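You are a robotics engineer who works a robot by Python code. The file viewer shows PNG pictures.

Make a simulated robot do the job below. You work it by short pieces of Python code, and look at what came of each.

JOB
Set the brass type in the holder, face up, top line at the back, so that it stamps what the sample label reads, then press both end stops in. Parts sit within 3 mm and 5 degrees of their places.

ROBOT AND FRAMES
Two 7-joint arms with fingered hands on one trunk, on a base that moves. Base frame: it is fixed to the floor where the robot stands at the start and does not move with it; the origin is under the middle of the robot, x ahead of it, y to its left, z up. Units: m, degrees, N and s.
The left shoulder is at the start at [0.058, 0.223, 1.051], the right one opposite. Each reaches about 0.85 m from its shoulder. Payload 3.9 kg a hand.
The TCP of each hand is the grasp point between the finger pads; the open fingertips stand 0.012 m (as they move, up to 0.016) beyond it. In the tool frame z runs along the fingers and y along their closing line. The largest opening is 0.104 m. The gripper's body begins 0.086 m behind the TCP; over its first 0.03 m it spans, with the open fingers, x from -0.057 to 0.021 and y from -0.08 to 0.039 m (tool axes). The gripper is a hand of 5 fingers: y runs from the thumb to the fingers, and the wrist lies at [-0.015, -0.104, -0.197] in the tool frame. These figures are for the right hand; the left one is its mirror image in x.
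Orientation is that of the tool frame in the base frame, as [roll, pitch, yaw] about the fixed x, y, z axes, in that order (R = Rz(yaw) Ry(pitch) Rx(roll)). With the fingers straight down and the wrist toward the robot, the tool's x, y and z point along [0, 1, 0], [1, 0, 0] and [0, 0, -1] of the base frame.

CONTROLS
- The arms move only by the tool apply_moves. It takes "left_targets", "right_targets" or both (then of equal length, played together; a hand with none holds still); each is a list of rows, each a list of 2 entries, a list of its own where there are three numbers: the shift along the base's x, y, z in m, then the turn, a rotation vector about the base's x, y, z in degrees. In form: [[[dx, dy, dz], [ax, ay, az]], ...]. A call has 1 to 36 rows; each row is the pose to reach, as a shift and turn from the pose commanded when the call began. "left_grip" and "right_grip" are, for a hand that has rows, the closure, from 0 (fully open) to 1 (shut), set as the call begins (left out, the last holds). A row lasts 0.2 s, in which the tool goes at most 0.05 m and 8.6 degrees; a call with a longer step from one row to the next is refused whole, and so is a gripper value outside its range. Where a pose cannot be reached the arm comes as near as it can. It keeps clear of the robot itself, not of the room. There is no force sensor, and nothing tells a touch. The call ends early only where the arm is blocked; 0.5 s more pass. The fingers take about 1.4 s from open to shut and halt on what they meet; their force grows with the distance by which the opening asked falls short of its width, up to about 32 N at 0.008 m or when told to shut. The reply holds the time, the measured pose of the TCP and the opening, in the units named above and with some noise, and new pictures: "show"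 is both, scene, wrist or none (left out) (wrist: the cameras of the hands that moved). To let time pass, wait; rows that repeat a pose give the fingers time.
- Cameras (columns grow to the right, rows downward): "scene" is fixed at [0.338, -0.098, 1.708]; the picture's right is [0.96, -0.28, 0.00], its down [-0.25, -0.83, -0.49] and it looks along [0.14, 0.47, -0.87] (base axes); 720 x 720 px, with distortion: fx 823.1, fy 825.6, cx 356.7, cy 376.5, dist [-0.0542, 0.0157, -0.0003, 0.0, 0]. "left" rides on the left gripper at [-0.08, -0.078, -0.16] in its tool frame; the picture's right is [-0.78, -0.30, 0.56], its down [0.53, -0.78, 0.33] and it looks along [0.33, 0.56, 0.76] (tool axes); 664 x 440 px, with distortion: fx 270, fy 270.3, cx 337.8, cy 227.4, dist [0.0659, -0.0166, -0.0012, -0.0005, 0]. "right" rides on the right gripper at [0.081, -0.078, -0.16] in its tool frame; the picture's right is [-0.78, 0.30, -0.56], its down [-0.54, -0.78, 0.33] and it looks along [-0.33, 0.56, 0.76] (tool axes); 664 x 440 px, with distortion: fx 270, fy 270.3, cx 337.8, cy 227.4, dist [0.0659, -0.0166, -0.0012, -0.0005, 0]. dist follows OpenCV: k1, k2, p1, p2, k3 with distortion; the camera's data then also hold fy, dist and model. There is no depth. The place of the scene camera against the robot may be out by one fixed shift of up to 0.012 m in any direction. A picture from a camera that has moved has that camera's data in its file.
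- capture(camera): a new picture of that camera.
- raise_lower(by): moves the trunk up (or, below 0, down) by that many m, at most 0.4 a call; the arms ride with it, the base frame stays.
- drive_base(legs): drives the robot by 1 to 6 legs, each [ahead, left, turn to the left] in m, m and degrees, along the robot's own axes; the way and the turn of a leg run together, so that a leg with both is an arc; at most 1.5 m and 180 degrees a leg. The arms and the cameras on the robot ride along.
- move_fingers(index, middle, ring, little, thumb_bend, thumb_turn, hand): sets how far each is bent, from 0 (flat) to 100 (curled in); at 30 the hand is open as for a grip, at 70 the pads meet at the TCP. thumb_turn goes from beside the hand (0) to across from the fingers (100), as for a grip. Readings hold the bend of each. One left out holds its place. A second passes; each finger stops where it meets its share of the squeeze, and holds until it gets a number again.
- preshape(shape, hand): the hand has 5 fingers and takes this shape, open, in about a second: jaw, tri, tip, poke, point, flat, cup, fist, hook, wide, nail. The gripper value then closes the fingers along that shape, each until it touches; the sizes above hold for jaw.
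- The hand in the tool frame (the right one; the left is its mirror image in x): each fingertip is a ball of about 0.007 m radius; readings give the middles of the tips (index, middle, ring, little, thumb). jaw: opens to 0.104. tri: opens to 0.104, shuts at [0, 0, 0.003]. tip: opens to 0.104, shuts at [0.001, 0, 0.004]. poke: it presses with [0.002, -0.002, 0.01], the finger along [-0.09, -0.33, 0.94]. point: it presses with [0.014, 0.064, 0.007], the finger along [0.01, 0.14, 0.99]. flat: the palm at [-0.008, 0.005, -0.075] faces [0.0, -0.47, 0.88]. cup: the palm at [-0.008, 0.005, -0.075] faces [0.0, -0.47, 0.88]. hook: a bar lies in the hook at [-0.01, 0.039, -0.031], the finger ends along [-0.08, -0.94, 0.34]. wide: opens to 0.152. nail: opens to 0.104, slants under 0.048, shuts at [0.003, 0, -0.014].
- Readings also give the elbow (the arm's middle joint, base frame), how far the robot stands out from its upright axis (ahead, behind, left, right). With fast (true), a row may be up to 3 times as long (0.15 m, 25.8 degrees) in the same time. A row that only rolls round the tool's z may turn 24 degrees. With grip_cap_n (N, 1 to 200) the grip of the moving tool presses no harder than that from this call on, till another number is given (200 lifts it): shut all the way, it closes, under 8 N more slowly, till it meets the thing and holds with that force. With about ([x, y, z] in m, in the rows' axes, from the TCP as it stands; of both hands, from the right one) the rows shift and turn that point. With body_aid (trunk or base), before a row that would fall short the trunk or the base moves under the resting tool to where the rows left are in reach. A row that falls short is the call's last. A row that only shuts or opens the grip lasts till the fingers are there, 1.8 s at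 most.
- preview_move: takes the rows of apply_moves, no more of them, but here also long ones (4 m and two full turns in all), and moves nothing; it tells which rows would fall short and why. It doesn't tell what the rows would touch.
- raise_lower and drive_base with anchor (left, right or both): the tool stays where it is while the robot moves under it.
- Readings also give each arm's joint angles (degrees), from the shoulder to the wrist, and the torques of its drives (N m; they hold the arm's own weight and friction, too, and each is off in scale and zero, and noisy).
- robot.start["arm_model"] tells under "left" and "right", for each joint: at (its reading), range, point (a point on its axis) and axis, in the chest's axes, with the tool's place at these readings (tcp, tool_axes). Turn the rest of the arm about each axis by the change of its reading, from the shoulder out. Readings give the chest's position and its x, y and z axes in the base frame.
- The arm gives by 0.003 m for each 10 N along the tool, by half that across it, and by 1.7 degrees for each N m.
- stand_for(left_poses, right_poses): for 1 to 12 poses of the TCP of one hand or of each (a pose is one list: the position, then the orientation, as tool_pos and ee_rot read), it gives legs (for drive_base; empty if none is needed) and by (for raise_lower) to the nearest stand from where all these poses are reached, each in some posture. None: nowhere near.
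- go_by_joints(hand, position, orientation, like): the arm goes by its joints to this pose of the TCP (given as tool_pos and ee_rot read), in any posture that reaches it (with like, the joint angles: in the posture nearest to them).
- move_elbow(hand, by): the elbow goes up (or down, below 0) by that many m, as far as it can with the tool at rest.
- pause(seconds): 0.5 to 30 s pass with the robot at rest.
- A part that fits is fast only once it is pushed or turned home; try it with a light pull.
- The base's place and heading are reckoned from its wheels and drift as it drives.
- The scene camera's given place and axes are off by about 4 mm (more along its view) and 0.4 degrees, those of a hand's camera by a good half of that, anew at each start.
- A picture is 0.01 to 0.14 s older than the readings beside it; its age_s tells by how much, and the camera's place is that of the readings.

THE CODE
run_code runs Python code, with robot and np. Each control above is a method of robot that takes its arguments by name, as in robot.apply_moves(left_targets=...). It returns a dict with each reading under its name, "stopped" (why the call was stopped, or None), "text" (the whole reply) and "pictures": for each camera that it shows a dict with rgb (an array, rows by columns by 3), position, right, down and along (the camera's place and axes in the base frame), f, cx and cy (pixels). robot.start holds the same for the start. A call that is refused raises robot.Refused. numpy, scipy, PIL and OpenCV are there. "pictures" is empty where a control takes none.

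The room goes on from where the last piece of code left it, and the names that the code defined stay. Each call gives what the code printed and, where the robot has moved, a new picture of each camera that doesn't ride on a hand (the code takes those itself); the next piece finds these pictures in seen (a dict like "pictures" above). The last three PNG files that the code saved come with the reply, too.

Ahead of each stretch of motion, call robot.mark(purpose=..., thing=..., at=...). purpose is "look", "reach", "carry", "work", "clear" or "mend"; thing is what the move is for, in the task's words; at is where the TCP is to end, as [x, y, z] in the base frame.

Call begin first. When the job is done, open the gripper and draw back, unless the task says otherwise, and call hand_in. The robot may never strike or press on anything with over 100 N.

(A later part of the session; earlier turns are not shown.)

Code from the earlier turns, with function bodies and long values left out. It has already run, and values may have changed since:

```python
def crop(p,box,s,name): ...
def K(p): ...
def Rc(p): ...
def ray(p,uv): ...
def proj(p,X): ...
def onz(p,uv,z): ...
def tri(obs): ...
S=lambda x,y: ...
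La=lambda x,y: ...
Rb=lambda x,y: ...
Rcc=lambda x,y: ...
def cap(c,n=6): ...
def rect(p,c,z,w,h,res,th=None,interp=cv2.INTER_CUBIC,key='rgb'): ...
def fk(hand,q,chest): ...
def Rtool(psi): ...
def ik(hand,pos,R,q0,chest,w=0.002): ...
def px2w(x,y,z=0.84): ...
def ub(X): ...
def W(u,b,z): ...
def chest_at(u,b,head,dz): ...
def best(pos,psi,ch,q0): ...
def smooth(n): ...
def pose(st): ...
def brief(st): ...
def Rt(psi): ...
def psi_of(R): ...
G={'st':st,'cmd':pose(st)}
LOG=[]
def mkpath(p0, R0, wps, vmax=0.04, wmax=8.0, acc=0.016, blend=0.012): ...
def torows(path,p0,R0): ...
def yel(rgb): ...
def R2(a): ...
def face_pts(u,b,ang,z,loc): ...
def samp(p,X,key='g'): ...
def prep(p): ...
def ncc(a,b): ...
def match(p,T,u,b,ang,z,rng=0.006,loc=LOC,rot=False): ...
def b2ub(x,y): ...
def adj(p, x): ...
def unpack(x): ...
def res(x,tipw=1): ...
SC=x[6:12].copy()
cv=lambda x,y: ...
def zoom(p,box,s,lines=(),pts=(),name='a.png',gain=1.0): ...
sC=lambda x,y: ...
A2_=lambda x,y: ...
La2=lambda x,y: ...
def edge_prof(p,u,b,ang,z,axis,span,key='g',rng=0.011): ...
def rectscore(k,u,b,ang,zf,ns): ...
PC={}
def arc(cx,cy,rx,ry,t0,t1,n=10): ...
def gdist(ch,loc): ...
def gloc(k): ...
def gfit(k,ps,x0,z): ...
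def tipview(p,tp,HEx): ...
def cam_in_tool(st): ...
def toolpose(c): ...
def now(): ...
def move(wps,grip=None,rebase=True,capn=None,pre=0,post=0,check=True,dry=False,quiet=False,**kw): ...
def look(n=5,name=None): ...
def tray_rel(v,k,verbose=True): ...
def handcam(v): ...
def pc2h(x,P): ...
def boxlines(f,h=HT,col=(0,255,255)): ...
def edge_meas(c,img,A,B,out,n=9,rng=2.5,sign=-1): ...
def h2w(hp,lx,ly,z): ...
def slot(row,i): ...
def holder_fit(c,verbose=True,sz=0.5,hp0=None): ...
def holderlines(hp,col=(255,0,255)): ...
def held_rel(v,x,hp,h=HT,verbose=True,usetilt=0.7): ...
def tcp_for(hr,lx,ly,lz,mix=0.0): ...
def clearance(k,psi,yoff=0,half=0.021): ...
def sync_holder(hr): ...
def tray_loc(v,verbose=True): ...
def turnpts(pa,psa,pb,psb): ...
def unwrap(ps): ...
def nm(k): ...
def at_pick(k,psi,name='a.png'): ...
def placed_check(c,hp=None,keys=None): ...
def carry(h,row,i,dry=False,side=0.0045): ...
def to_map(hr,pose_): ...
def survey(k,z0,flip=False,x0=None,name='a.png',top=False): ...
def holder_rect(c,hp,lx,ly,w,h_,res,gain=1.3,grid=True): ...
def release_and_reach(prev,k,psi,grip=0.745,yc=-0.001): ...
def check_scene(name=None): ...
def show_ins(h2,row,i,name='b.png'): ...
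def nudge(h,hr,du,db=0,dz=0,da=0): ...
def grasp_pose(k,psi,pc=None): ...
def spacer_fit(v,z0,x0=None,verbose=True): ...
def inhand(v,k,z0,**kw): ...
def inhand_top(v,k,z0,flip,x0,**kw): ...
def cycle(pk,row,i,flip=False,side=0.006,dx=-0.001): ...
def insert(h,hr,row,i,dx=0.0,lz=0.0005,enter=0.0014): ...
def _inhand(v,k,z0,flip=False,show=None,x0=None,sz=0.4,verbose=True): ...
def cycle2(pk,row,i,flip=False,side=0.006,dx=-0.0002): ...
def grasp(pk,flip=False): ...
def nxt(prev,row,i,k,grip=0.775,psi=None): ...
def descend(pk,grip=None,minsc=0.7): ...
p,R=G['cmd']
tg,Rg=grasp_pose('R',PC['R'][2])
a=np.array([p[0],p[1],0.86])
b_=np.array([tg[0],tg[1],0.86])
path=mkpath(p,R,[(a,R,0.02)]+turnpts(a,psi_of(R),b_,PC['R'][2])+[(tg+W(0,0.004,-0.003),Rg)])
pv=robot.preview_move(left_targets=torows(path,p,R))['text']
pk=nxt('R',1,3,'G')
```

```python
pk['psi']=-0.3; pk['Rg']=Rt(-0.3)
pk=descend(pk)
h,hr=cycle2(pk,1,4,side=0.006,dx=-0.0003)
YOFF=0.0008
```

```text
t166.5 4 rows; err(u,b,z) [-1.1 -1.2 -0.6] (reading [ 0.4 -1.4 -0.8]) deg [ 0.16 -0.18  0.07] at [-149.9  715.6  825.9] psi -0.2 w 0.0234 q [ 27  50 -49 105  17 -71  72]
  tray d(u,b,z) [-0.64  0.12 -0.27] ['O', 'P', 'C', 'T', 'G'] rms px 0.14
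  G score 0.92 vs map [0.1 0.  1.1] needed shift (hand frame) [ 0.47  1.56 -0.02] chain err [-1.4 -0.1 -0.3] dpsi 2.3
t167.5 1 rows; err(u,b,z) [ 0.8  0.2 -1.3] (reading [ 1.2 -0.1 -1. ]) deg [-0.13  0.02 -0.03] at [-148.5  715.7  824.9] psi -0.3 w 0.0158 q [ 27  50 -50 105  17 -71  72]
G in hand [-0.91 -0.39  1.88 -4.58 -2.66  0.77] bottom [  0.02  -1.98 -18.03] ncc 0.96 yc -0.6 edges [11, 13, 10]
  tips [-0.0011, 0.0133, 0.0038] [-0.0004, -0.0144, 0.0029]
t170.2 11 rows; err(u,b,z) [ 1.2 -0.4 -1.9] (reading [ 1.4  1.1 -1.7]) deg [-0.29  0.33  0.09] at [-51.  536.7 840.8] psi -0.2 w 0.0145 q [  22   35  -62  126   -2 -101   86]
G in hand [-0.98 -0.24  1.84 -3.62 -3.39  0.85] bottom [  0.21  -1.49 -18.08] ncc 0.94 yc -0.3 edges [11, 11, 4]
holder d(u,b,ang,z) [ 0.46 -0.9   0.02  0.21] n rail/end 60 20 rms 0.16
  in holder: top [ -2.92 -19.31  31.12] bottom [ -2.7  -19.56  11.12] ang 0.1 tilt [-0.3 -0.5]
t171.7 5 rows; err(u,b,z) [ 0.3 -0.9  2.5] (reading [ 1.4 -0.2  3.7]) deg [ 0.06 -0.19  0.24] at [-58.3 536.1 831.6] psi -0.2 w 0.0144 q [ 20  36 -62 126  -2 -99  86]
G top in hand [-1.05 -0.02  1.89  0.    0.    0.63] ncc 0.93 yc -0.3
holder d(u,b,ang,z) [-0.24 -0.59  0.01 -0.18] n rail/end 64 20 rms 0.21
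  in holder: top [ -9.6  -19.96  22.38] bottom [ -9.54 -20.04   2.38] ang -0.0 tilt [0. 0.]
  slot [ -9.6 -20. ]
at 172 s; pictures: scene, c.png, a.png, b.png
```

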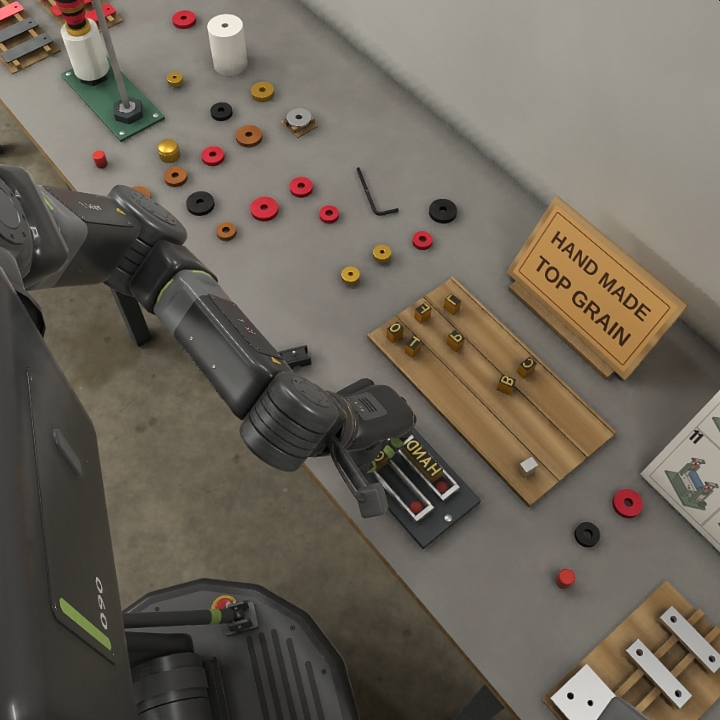

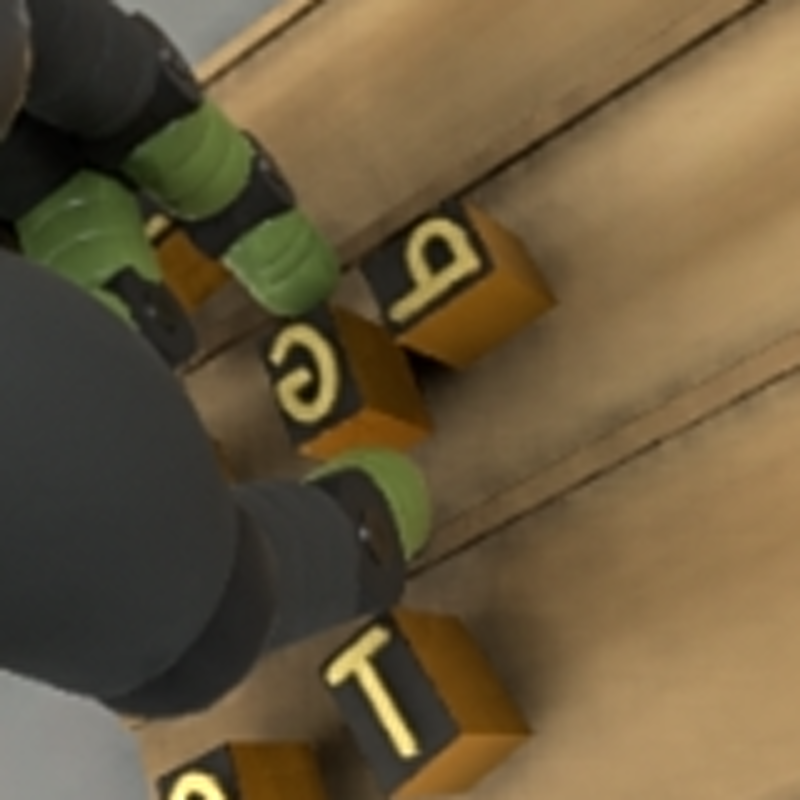

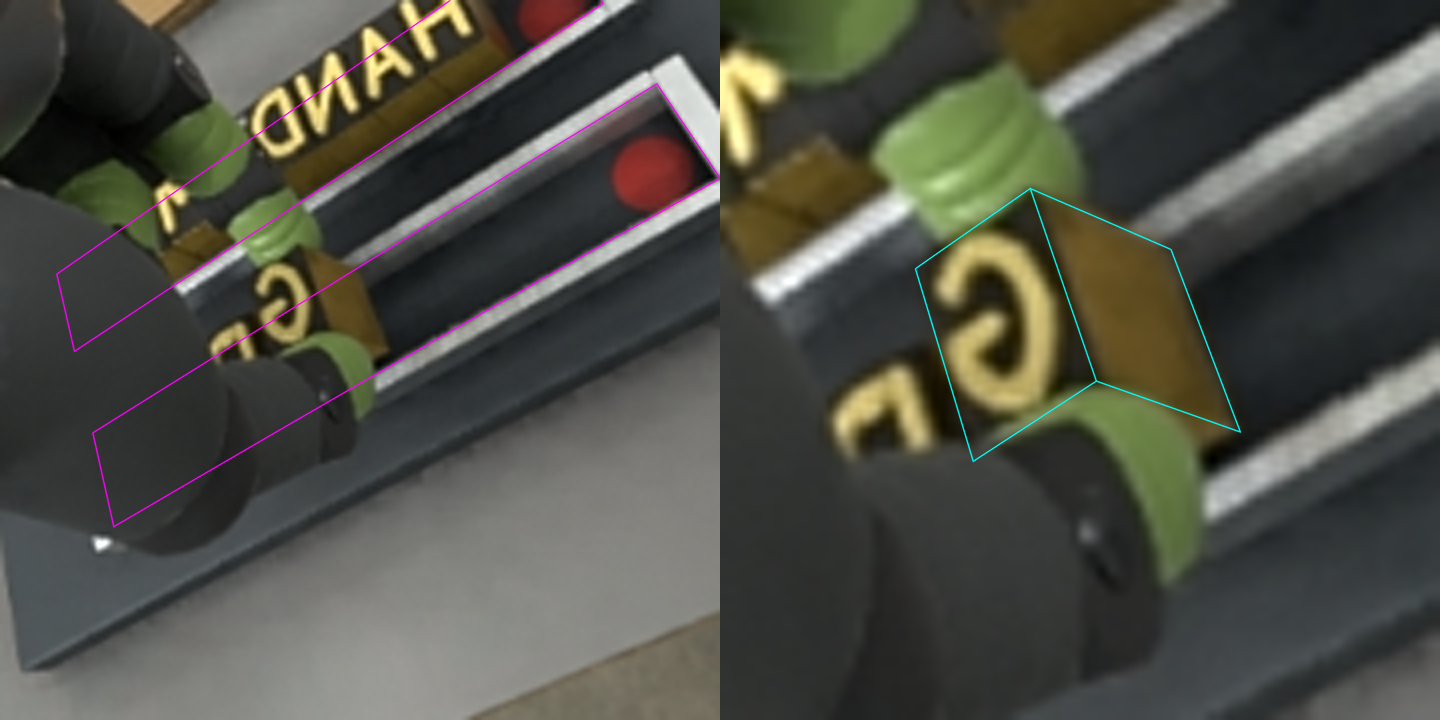

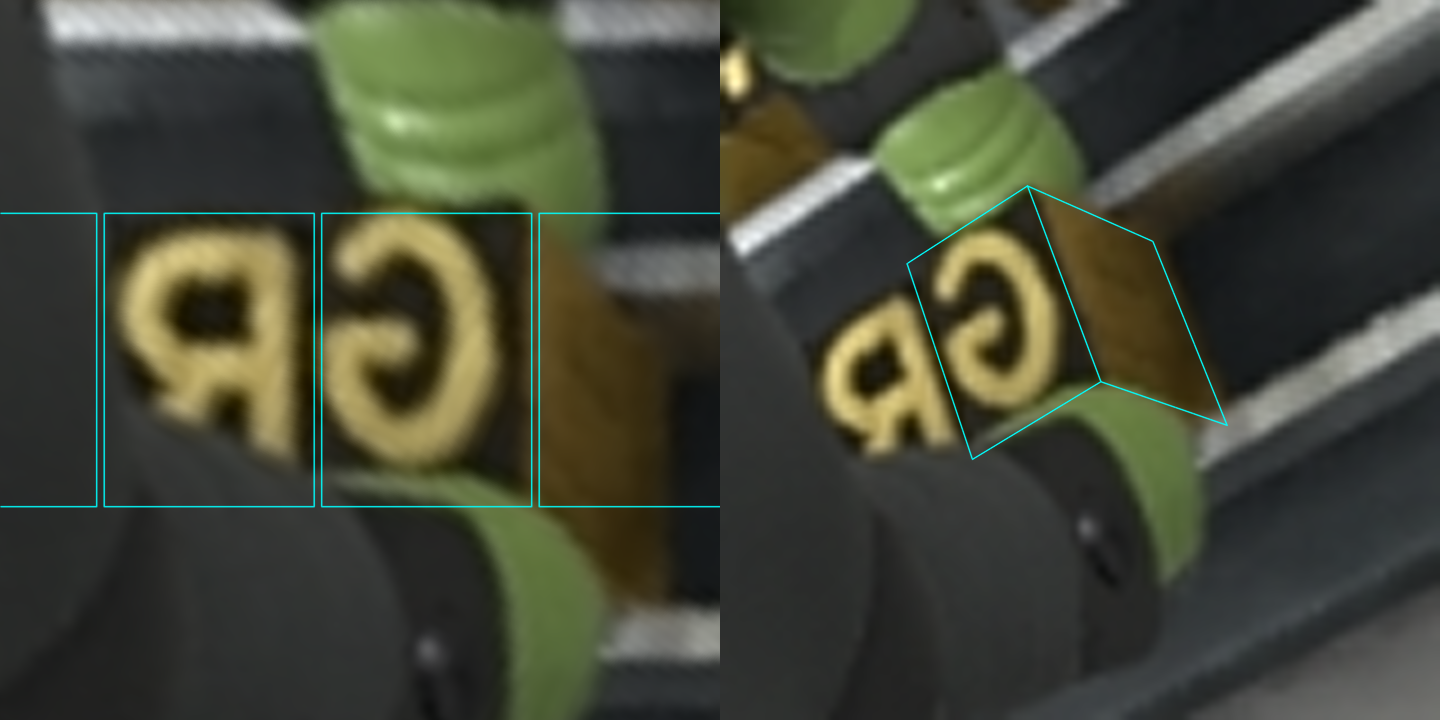

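```python
hr=nudge(h,hr,0,0,-0.002); show_ins(hr,1,4,'c.png')
if abs(hr['Lt'][0]-slot(1,4)[0])<0.0012 and hr['Lb'][2]<0.0018:
    ZG=0.8266
    pk=nxt('G',1,4,'S2')
```

```text
t172.4 1 rows; err(u,b,z) [-0.1 -0.3  1.1] (reading [-0.1 -0.3  1.9]) deg [-0.06 -0.07  0.11] at [-58.7 536.7 828.2] psi -0.3 w 0.014 q [ 20  36 -62 125  -2 -98  86]
G top in hand [-1.03 -0.06  1.89  0.    0.    0.26] ncc 0.92 yc -0.3
holder d(u,b,ang,z) [-0.49 -0.31 -0.07 -0.81] n rail/end 61 20 rms 0.18
  in holder: top [ -9.7  -19.72  19.62] bottom [ -9.62 -19.85  -0.38] ang -0.4 tilt [0. 0.]
scene: hidden or changed []
t174.0 1 rows; err(u,b,z) [-0.5 -0.6  0.9] (reading [-0.5 -0.5  1.7]) deg [-0.03 -0.01  0.12] at [-59.1 536.4 828. ] psi -0.3 w 0.0222 q [ 20  36 -62 125  -2 -98  86]
clearance {'idx': (np.float64(86.4), 'B'), 'thb': (np.float64(103.7), 'B')}
t176.3 9 rows; err(u,b,z) [ 1.4 -0.5 -1.6] (reading [ 0.8 -0.9  0.3]) deg [-0.01 -0.28 -0.02] at [ 58.2 670.7 846.4] psi -6.8 w 0.0224 q [ 39  21 -58  95   8 -87  71]
  tray d(u,b,z) [ 1.55 -1.38 -0.21] ['S2'] rms px 0.05
  S2 score 0.85 vs map [ 0.1 -0.1  1.5] needed shift (hand frame) [  0.32  -1.03 -21.48] chain err [ 0.8  0.5 -1.4] dpsi 1.5
scene: hidden or changed ['B?', 'O?', 'S2?', 'T?']
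{'E': [(-0.2), (0.6), (-1.4), (0.8)], 'D2': [(-0.3), (0.5), (-1.0), (0.9)], 'A3': [(-0.4), (0.1), (-1.6), (1.0)], 'M': [(-0.2), (0.5), (-0.7), (1.0)], 'S1': [(-0.3), (0.4), (-0.5), (0.9)], 'D1': [(-0.3), (0.7), (-0.8), (0.9)], 'N2': [(-0.4), (0.1), (-1.5), (0.9)], 'A2': [(-0.5), (-0.1), (-0.4), (1.0)], 'H': [(-0.2), (0.1), (-1.0), (0.9)], 'N1': [(-0.6), (-0.2), (-1.0), (0.8)], 'I': [(-0.2), (-0.1), (-0.1), (0.9)], 'A1': [(-0.3), (0.4), (0.7), (1.0)], 'R': [(-0.5), (0.0), (-0.7), (0.9)], 'G': [(-0.0), (0.0), (3.1), (0.9)]}
at 176 s; pictures: scene, c.png, a.png
```

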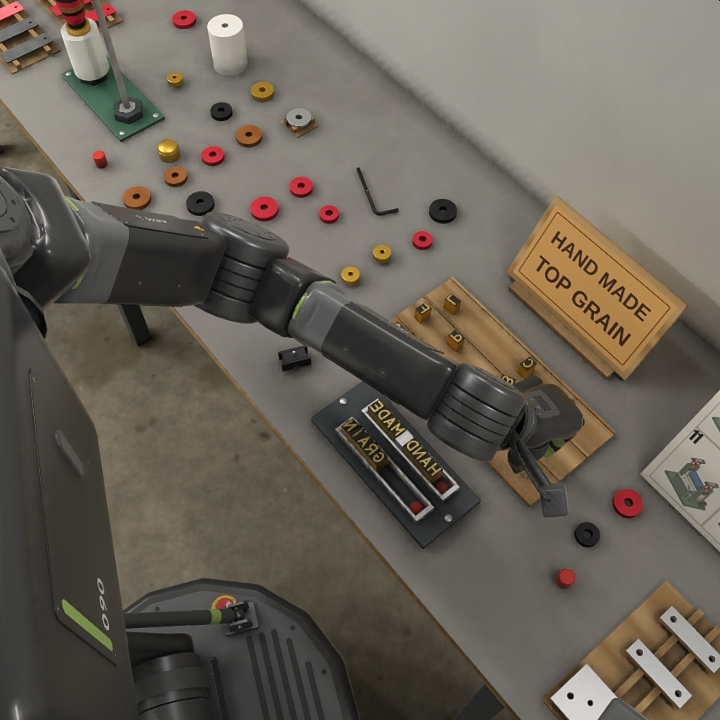

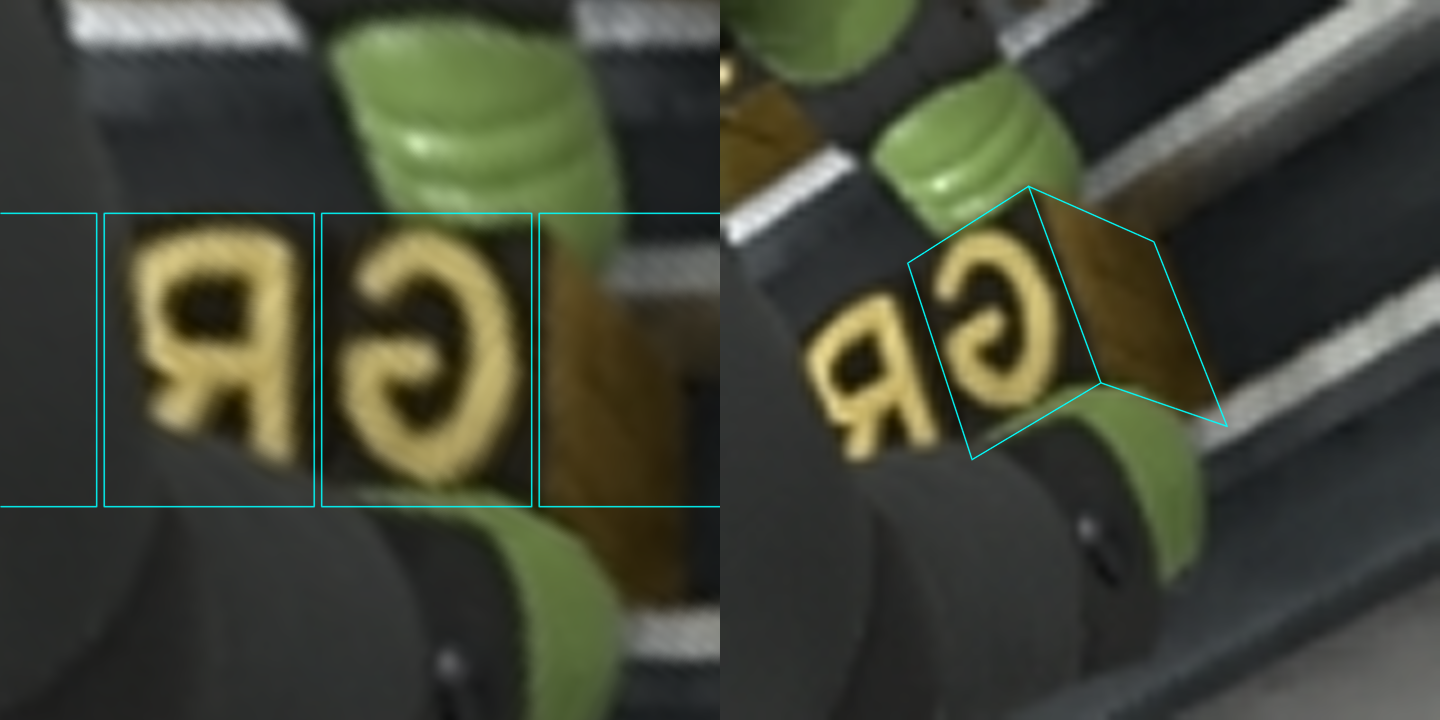

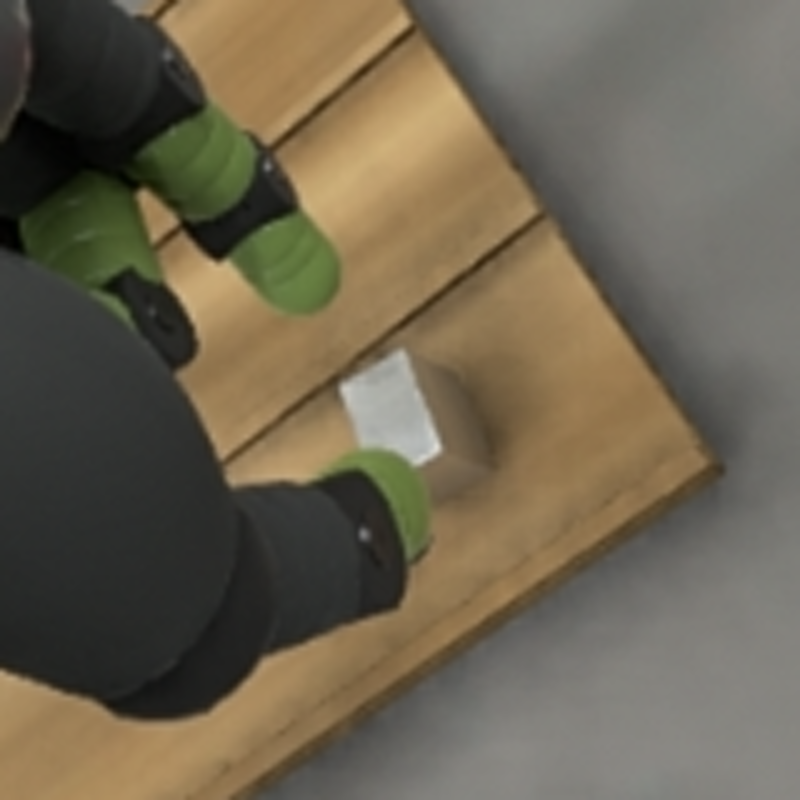

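```python
pk=descend(pk); h=grasp(pk); hr=carry(h,1,5,side=0.006)
```

```text
t177.4 4 rows; err(u,b,z) [ 0.3 -0.5  2.8] (reading [ 1.2 -0.9  3.5]) deg [ 0.05 -0.19  0.02] at [ 57.2 670.6 828.2] psi -6.8 w 0.0224 q [ 39  21 -60  93   8 -84  72]
  tray d(u,b,z) [ 0.23 -0.9  -0.11] ['S2'] rms px 0.03
  S2 score 0.91 vs map [ 0.  -0.  -0.7] needed shift (hand frame) [-0.06 -0.36 -3.22] chain err [0.4 0.1 2.9] dpsi -0.8
t178.0 1 rows; err(u,b,z) [1.5 0.1 0.3] (reading [ 1.3 -0.7  0.9]) deg [ 0.08 -0.29  0.09] at [ 58.4 671.2 825.4] psi -6.7 w 0.0224 q [ 39  21 -60  92   8 -83  72]
t179.1 1 rows; err(u,b,z) [ 1.7 -1.1  0.7] (reading [ 1.6 -1.2  1.1]) deg [ 0.15  0.29 -0.06] at [ 58.6 670.1 825.8] psi -6.9 w 0.0131 q [ 39  21 -60  92   8 -84  72]
spacer in hand [-1.85 -1.74  0.91  0.    0.   -0.83] ncc 0.94 yc -2.2 [30, 25, 20]
  tips [-0.001, 0.0124, 0.0038] [0.0, -0.0169, 0.0034]
t181.7 10 rows; err(u,b,z) [-0.5 -2.2  0.3] (reading [-1.  -1.5  0.5]) deg [-0.02  0.32  0.07] at [-38.8 536.3 842. ] psi 1.3 w 0.0131 q [  23   32  -63  124   -2 -104   86]
spacer in hand [-1.59 -1.48  0.91  0.    0.   -1.78] ncc 0.87 yc -2.2 [27, 24, 42]
holder d(u,b,ang,z) [ 0.69 -0.66  0.21  0.06] n rail/end 64 21 rms 0.2
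  in holder: top [  8.43 -21.33  31.55] bottom [  8.4  -21.43  13.55] ang -1.1 tilt [0. 0.]
at 182 s; pictures: scene, c.png, a.png
```

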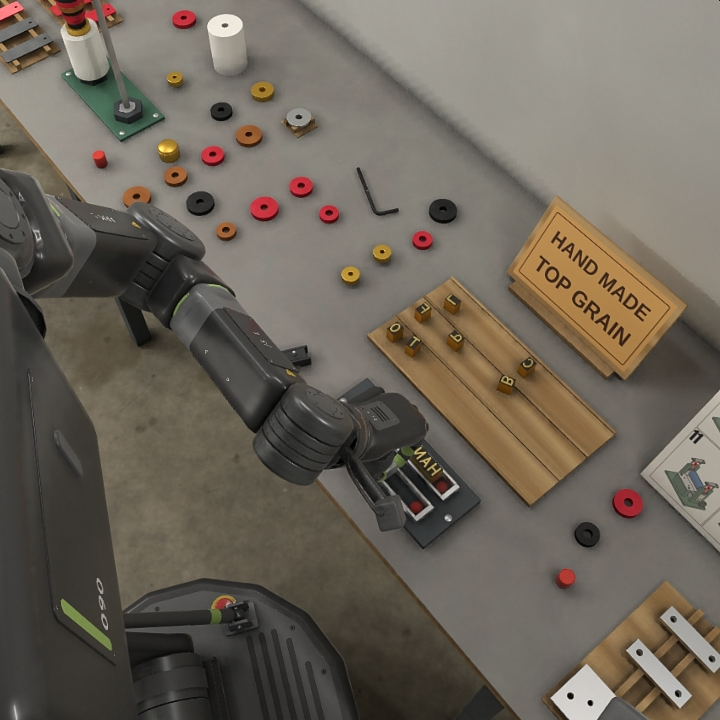

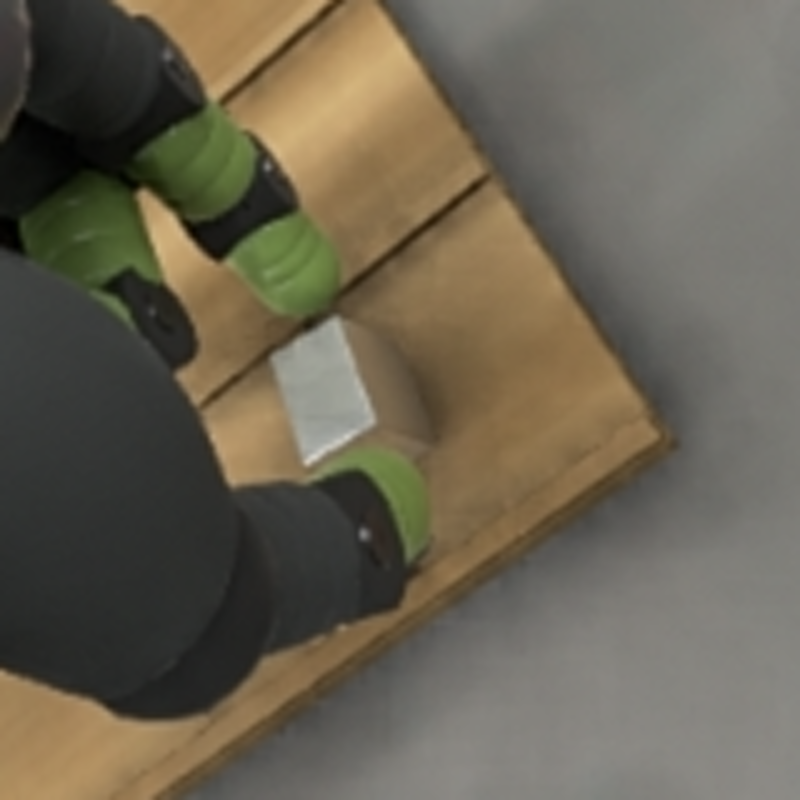

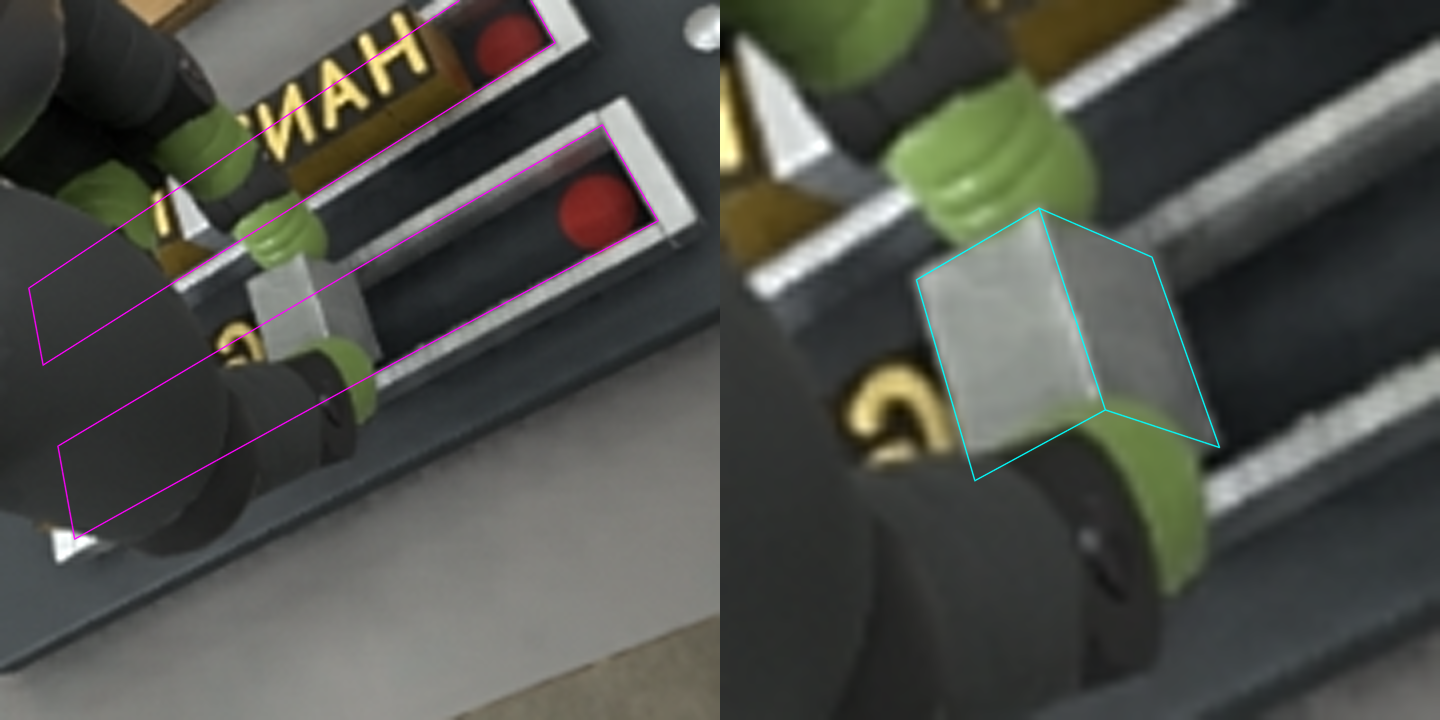

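```python
ZG=0.8262
hr=insert(h,hr,1,5,dx=-0.0003,lz=0.0003,enter=0.0022)
```

```text
t183.0 5 rows; err(u,b,z) [1.3 0.1 0.1] (reading [1.8 0.6 0.9]) deg [-0.2  -0.07  0.08] at [-43.5 538.4 828.8] psi 2.3 w 0.0122 q [  23   33  -64  123   -2 -102   88]
spacer in hand [-1.62 -2.25  0.91  0.    0.   -2.17] ncc 0.86 yc -2.3 [29, 21, 39]
holder d(u,b,ang,z) [ 0.1  -0.83  0.01 -0.24] n rail/end 45 21 rms 0.18
  in holder: top [  4.41 -19.79  18.63] bottom [  4.44 -19.89   0.63] ang -0.3 tilt [0. 0.]
  slot [  3.45 -20.  ]
at 183 s; pictures: scene, b.png
```

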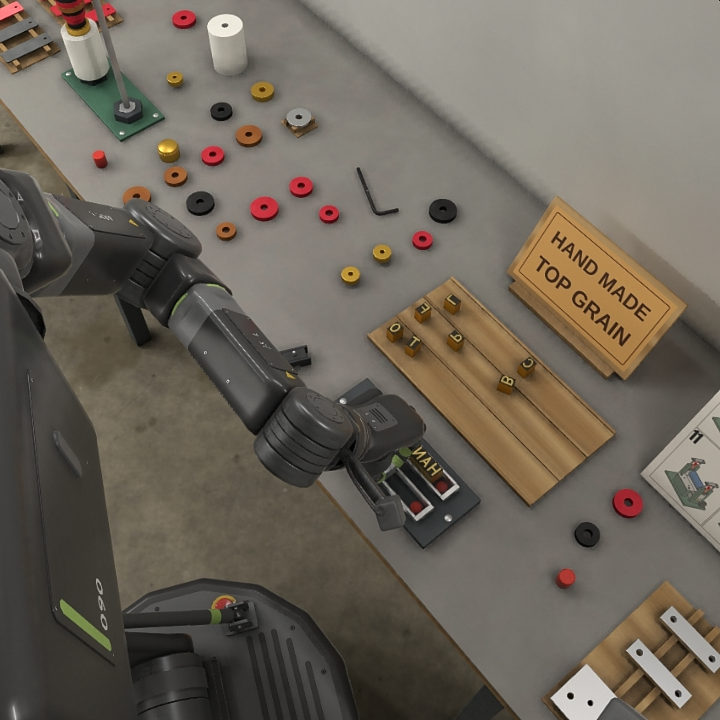

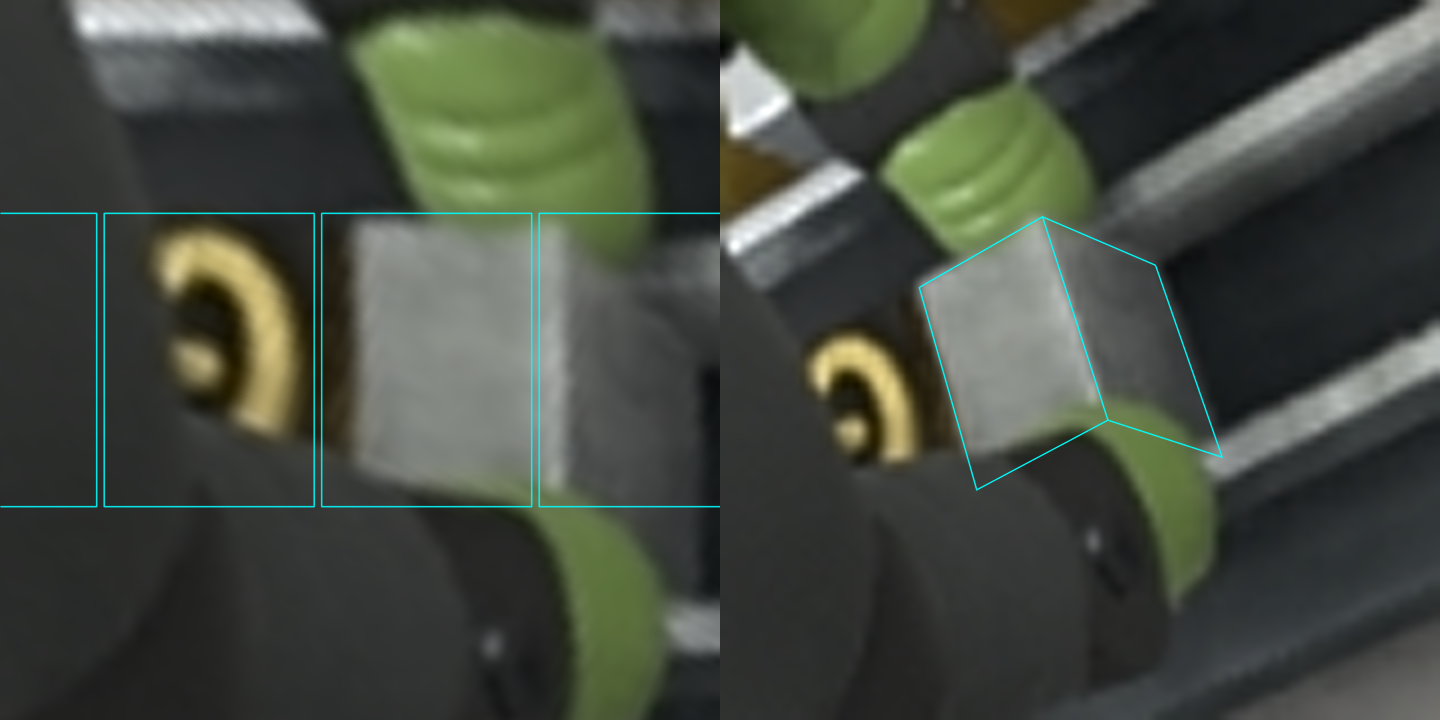

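```python
pk=nxt('S2',1,5,'P')
```

```text
scene: hidden or changed []
t184.4 1 rows; err(u,b,z) [ 0.3  0.6 -0.5] (reading [1.4 2.1 0.1]) deg [-0.1  -0.27  0.16] at [-44.5 538.9 828.2] psi 2.4 w 0.0239 q [  22   33  -64  123   -3 -102   88]
clearance {'idx': (np.float64(45.2), 'B'), 'thb': (np.float64(19.0), 'F')}
t188.0 16 rows; err(u,b,z) [-1.  -0.6 -0.6] (reading [-0.2  0.1  0.5]) deg [-0.37  0.17 -0.12] at [-127.8  718.9  847.4] psi -87.2 w 0.0244 q [ 49  56 -66  82 101 -51 -55]
  tray d(u,b,z) [-1.48 -0.23 -0.16] ['O', 'L', 'T', 'F'] rms px 0.14
  P score 0.79 vs map [0.3 0.  0.1] needed shift (hand frame) [ -0.46  -0.23 -21.32] chain err [-0.1 -0.6 -0.5] dpsi 0.2
scene: hidden or changed ['L?']
{'E': [(-0.3), (0.6), (-1.3), (0.8)], 'D2': [(-0.3), (0.5), (-1.2), (0.9)], 'A3': [(-0.4), (0.1), (-1.3), (1.0)], 'M': [(-0.2), (0.5), (-0.5), (1.0)], 'S1': [(-0.3), (0.4), (0.1), (0.9)], 'D1': [(-0.2), (0.6), (-0.3), (0.9)], 'N2': [(-0.3), (0.1), (-1.4), (0.9)], 'A2': [(-0.3), (-0.2), (-0.2), (1.0)], 'H': [(-0.2), (0.0), (-1.1), (0.9)], 'N1': [(-0.7), (0.1), (-1.5), (0.9)], 'I': [(-0.2), (-0.1), (0.3), (1.0)], 'A1': [(-0.3), (0.4), (0.4), (1.0)], 'R': [(-0.5), (-0.0), (-0.7), (0.9)], 'G': [(-0.1), (0.0), (1.9), (0.9)], 'S2': [(0.8), (0.8), (0.9), (1.0)]}
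at 188 s; pictures: scene, a.png
```

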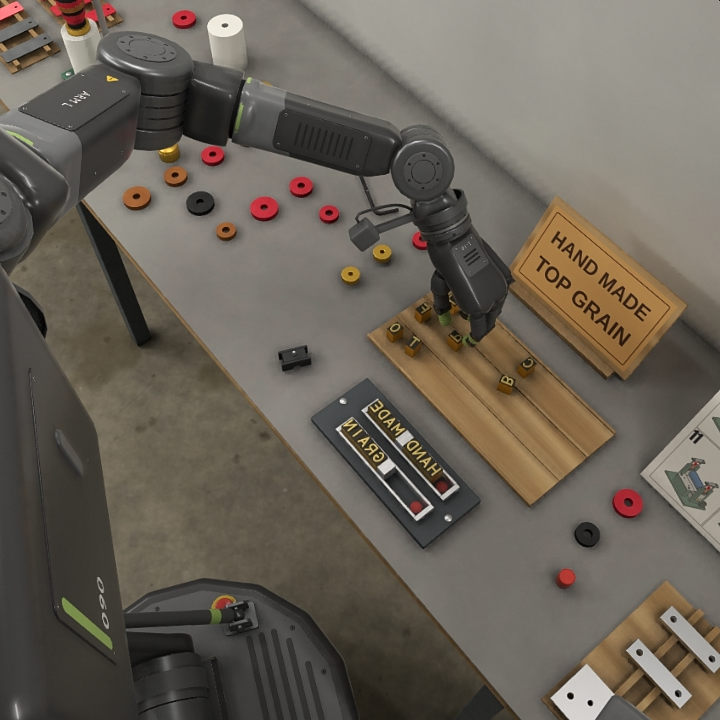

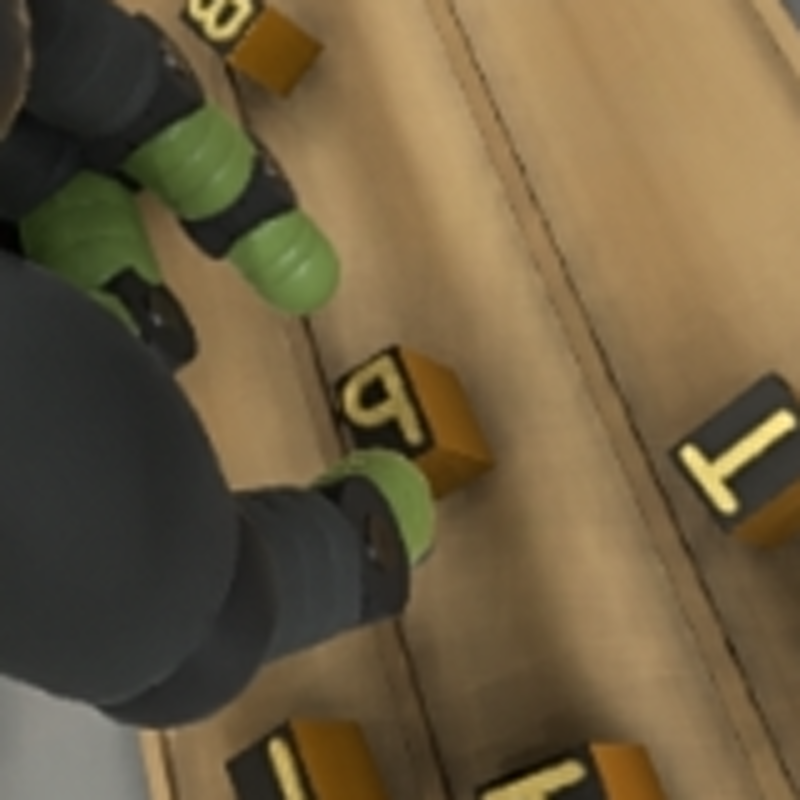

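```python
pk=descend(pk)
h,hr=cycle2(pk,1,6,side=0.007,dx=-0.0003)
```

```text
t189.2 4 rows; err(u,b,z) [0.9 0.4 1.5] (reading [ 1.1  1.3 -0.1]) deg [0.15 0.21 0.05] at [-125.5  719.9  828. ] psi -87.0 w 0.0244 q [ 48  54 -66  79 100 -50 -57]
  tray d(u,b,z) [-1.25 -0.9   0.85] ['O', 'P', 'L', 'T', 'F'] rms px 0.15
  P score 0.95 vs map [0.2 0.  1. ] needed shift (hand frame) [ 1.2  -2.36 -0.92] chain err [ 2.1 -1.4  0.6] dpsi 0.9
t190.7 1 rows; err(u,b,z) [-1.3 -1.   0.8] (reading [-1.2 -0.1 -0.7]) deg [ 0.02 -0.01 -0.01] at [-125.6  719.8  827.9] psi -87.0 w 0.0141 q [ 48  54 -66  79 100 -50 -57]
P in hand [-0.26 -1.58  0.95 -2.47 -1.97  0.  ] bottom [  0.42  -2.44 -19.02] ncc 0.93 yc -2.0 edges [11, 10, 17]
  tips [-0.001, 0.0121, 0.0043] [-0.0002, -0.0162, 0.0023]
t194.5 17 rows; err(u,b,z) [-2.1  0.2 -0.2] (reading [-1.8  1.3  0.4]) deg [0.21 0.04 0.11] at [-27.8 538.6 843.4] psi 0.5 w 0.0141 q [  28   32  -67  123    0 -104   89]
P in hand [-0.03 -1.7   0.92 -1.98 -4.33  1.26] bottom [  1.49  -2.38 -19.01] ncc 0.94 yc -2.0 edges [12, 11, 8]
holder d(u,b,ang,z) [-0.01 -0.76  0.02  0.13] n rail/end 55 22 rms 0.19
  in holder: top [ 21.7  -19.18  32.88] bottom [ 22.02 -18.86  12.89] ang 1.3 tilt [ 0.9 -1.1]
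t195.9 5 rows; err(u,b,z) [ 2.3 -0.8  2.7] (reading [1.4 0.2 4. ]) deg [-0.22 -0.18  0.15] at [-31.2 537.6 832.7] psi -0.7 w 0.0135 q [  27   34  -69  123    0 -101   90]
P top in hand [-0.59  3.45  0.99  0.    0.   -3.2 ] ncc 0.79 yc -0.1
holder d(u,b,ang,z) [ 1.03 -0.07  0.08 -0.54] n rail/end 50 21 rms 0.18
  in holder: top [ 16.76 -15.74  22.98] bottom [ 16.79 -15.69   2.98] ang -4.4 tilt [0. 0.]
  slot [ 16.5 -20. ]
at 196 s; pictures: scene, c.png, a.png, b.png
```

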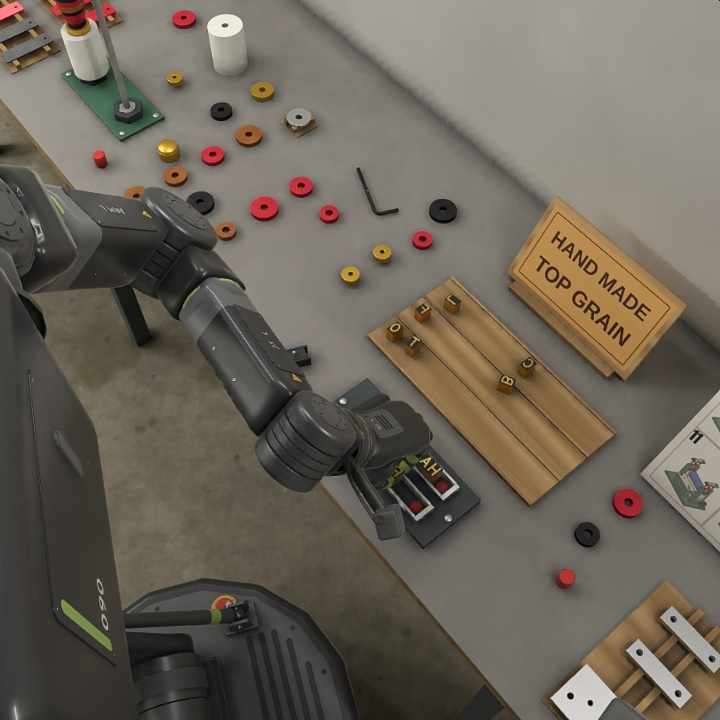

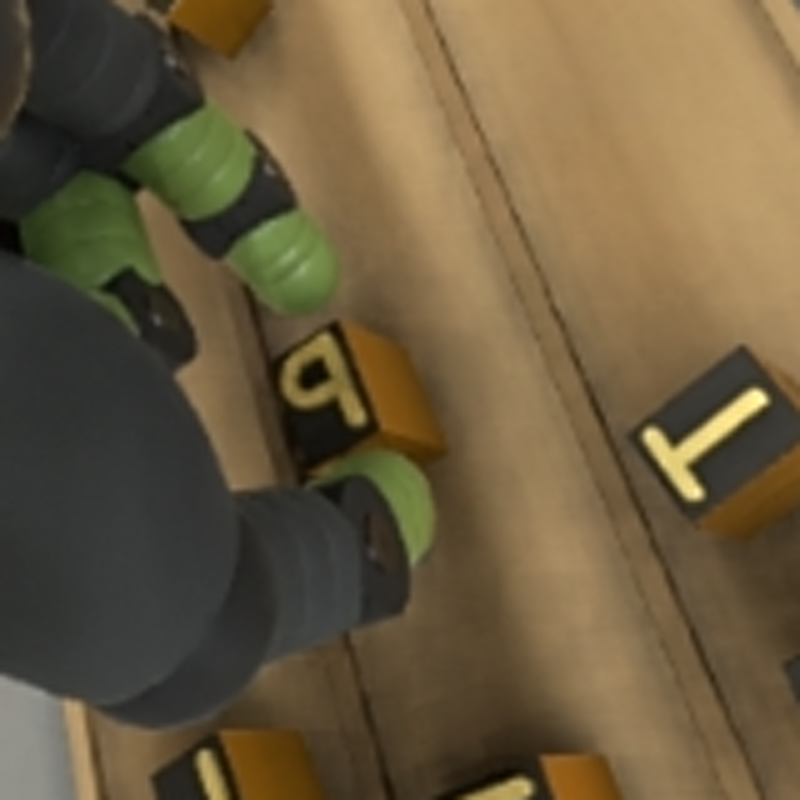

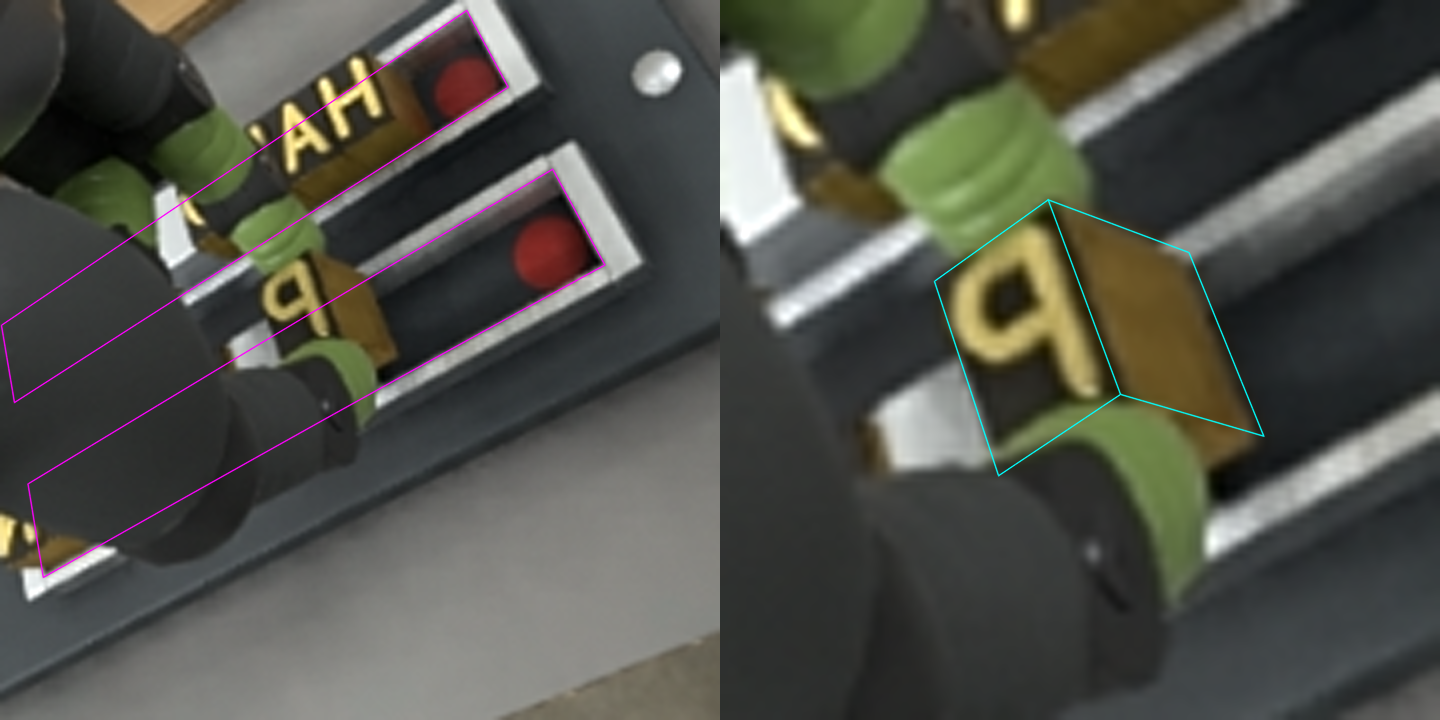

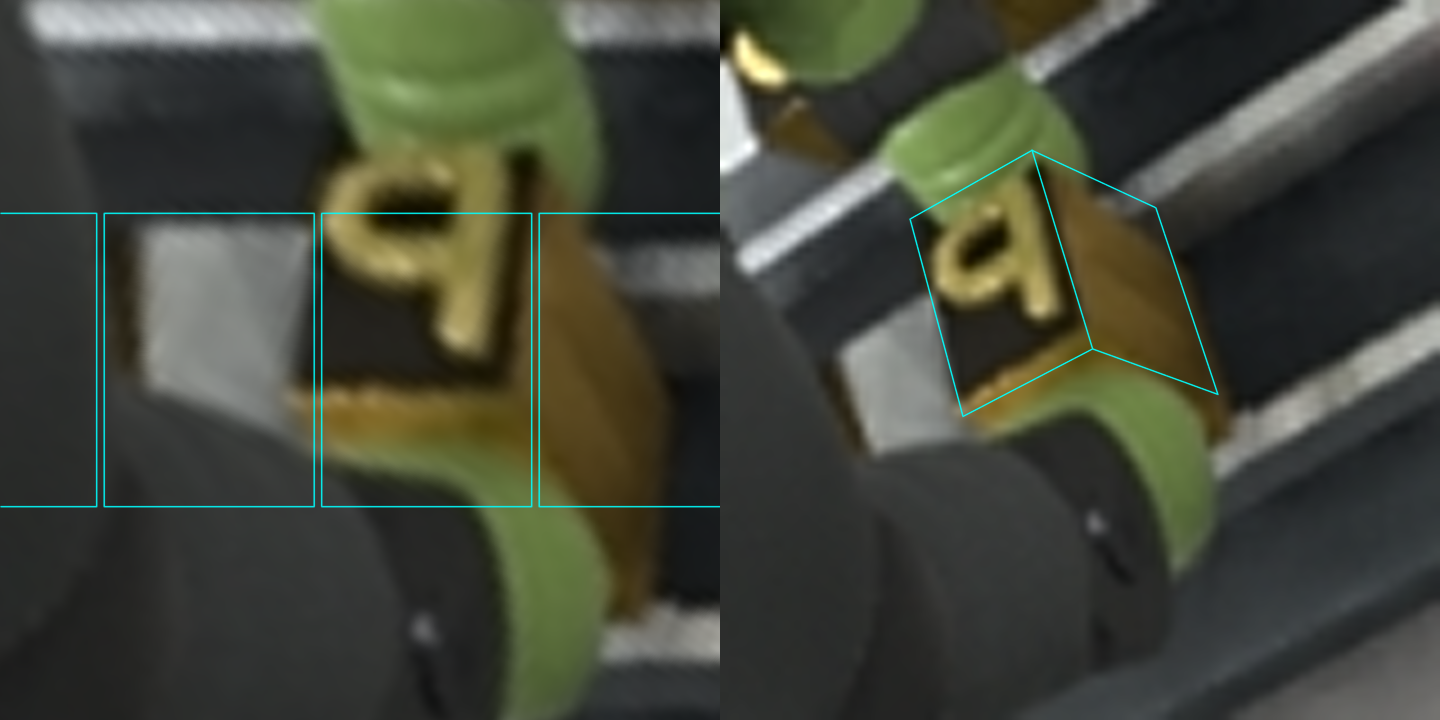

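```python
v=hr['v']; c=handcam(v)
zoom(c,(315,240,385,310),16,name='a.png',gain=1.6)
print(G['st']['left_fingertips'],G['st']['left_joint torques'],LOG[-2]['st']['left_joint torques'])
s3=adj(prep(cap('scene',8)),SC); zoom(s3,(365,440,435,510),14,name='b.png',gain=1.5)
```

```text
[[-0.0011, 0.0139, 0.0053], [0.0076, -0.0022, -0.0586], [0.0262, -0.0043, -0.0657], [0.0376, -0.0053, -0.0697], [-0.0031, -0.014, 0.0026]] [6.75, 1.65, 2.23, 2.6, 0.44, -0.27, 0.02] [10.21, 0.58, 4.35, 4.06, -1.09, 0.09, 0.08]
at 196 s; pictures: a.png, b.png
```

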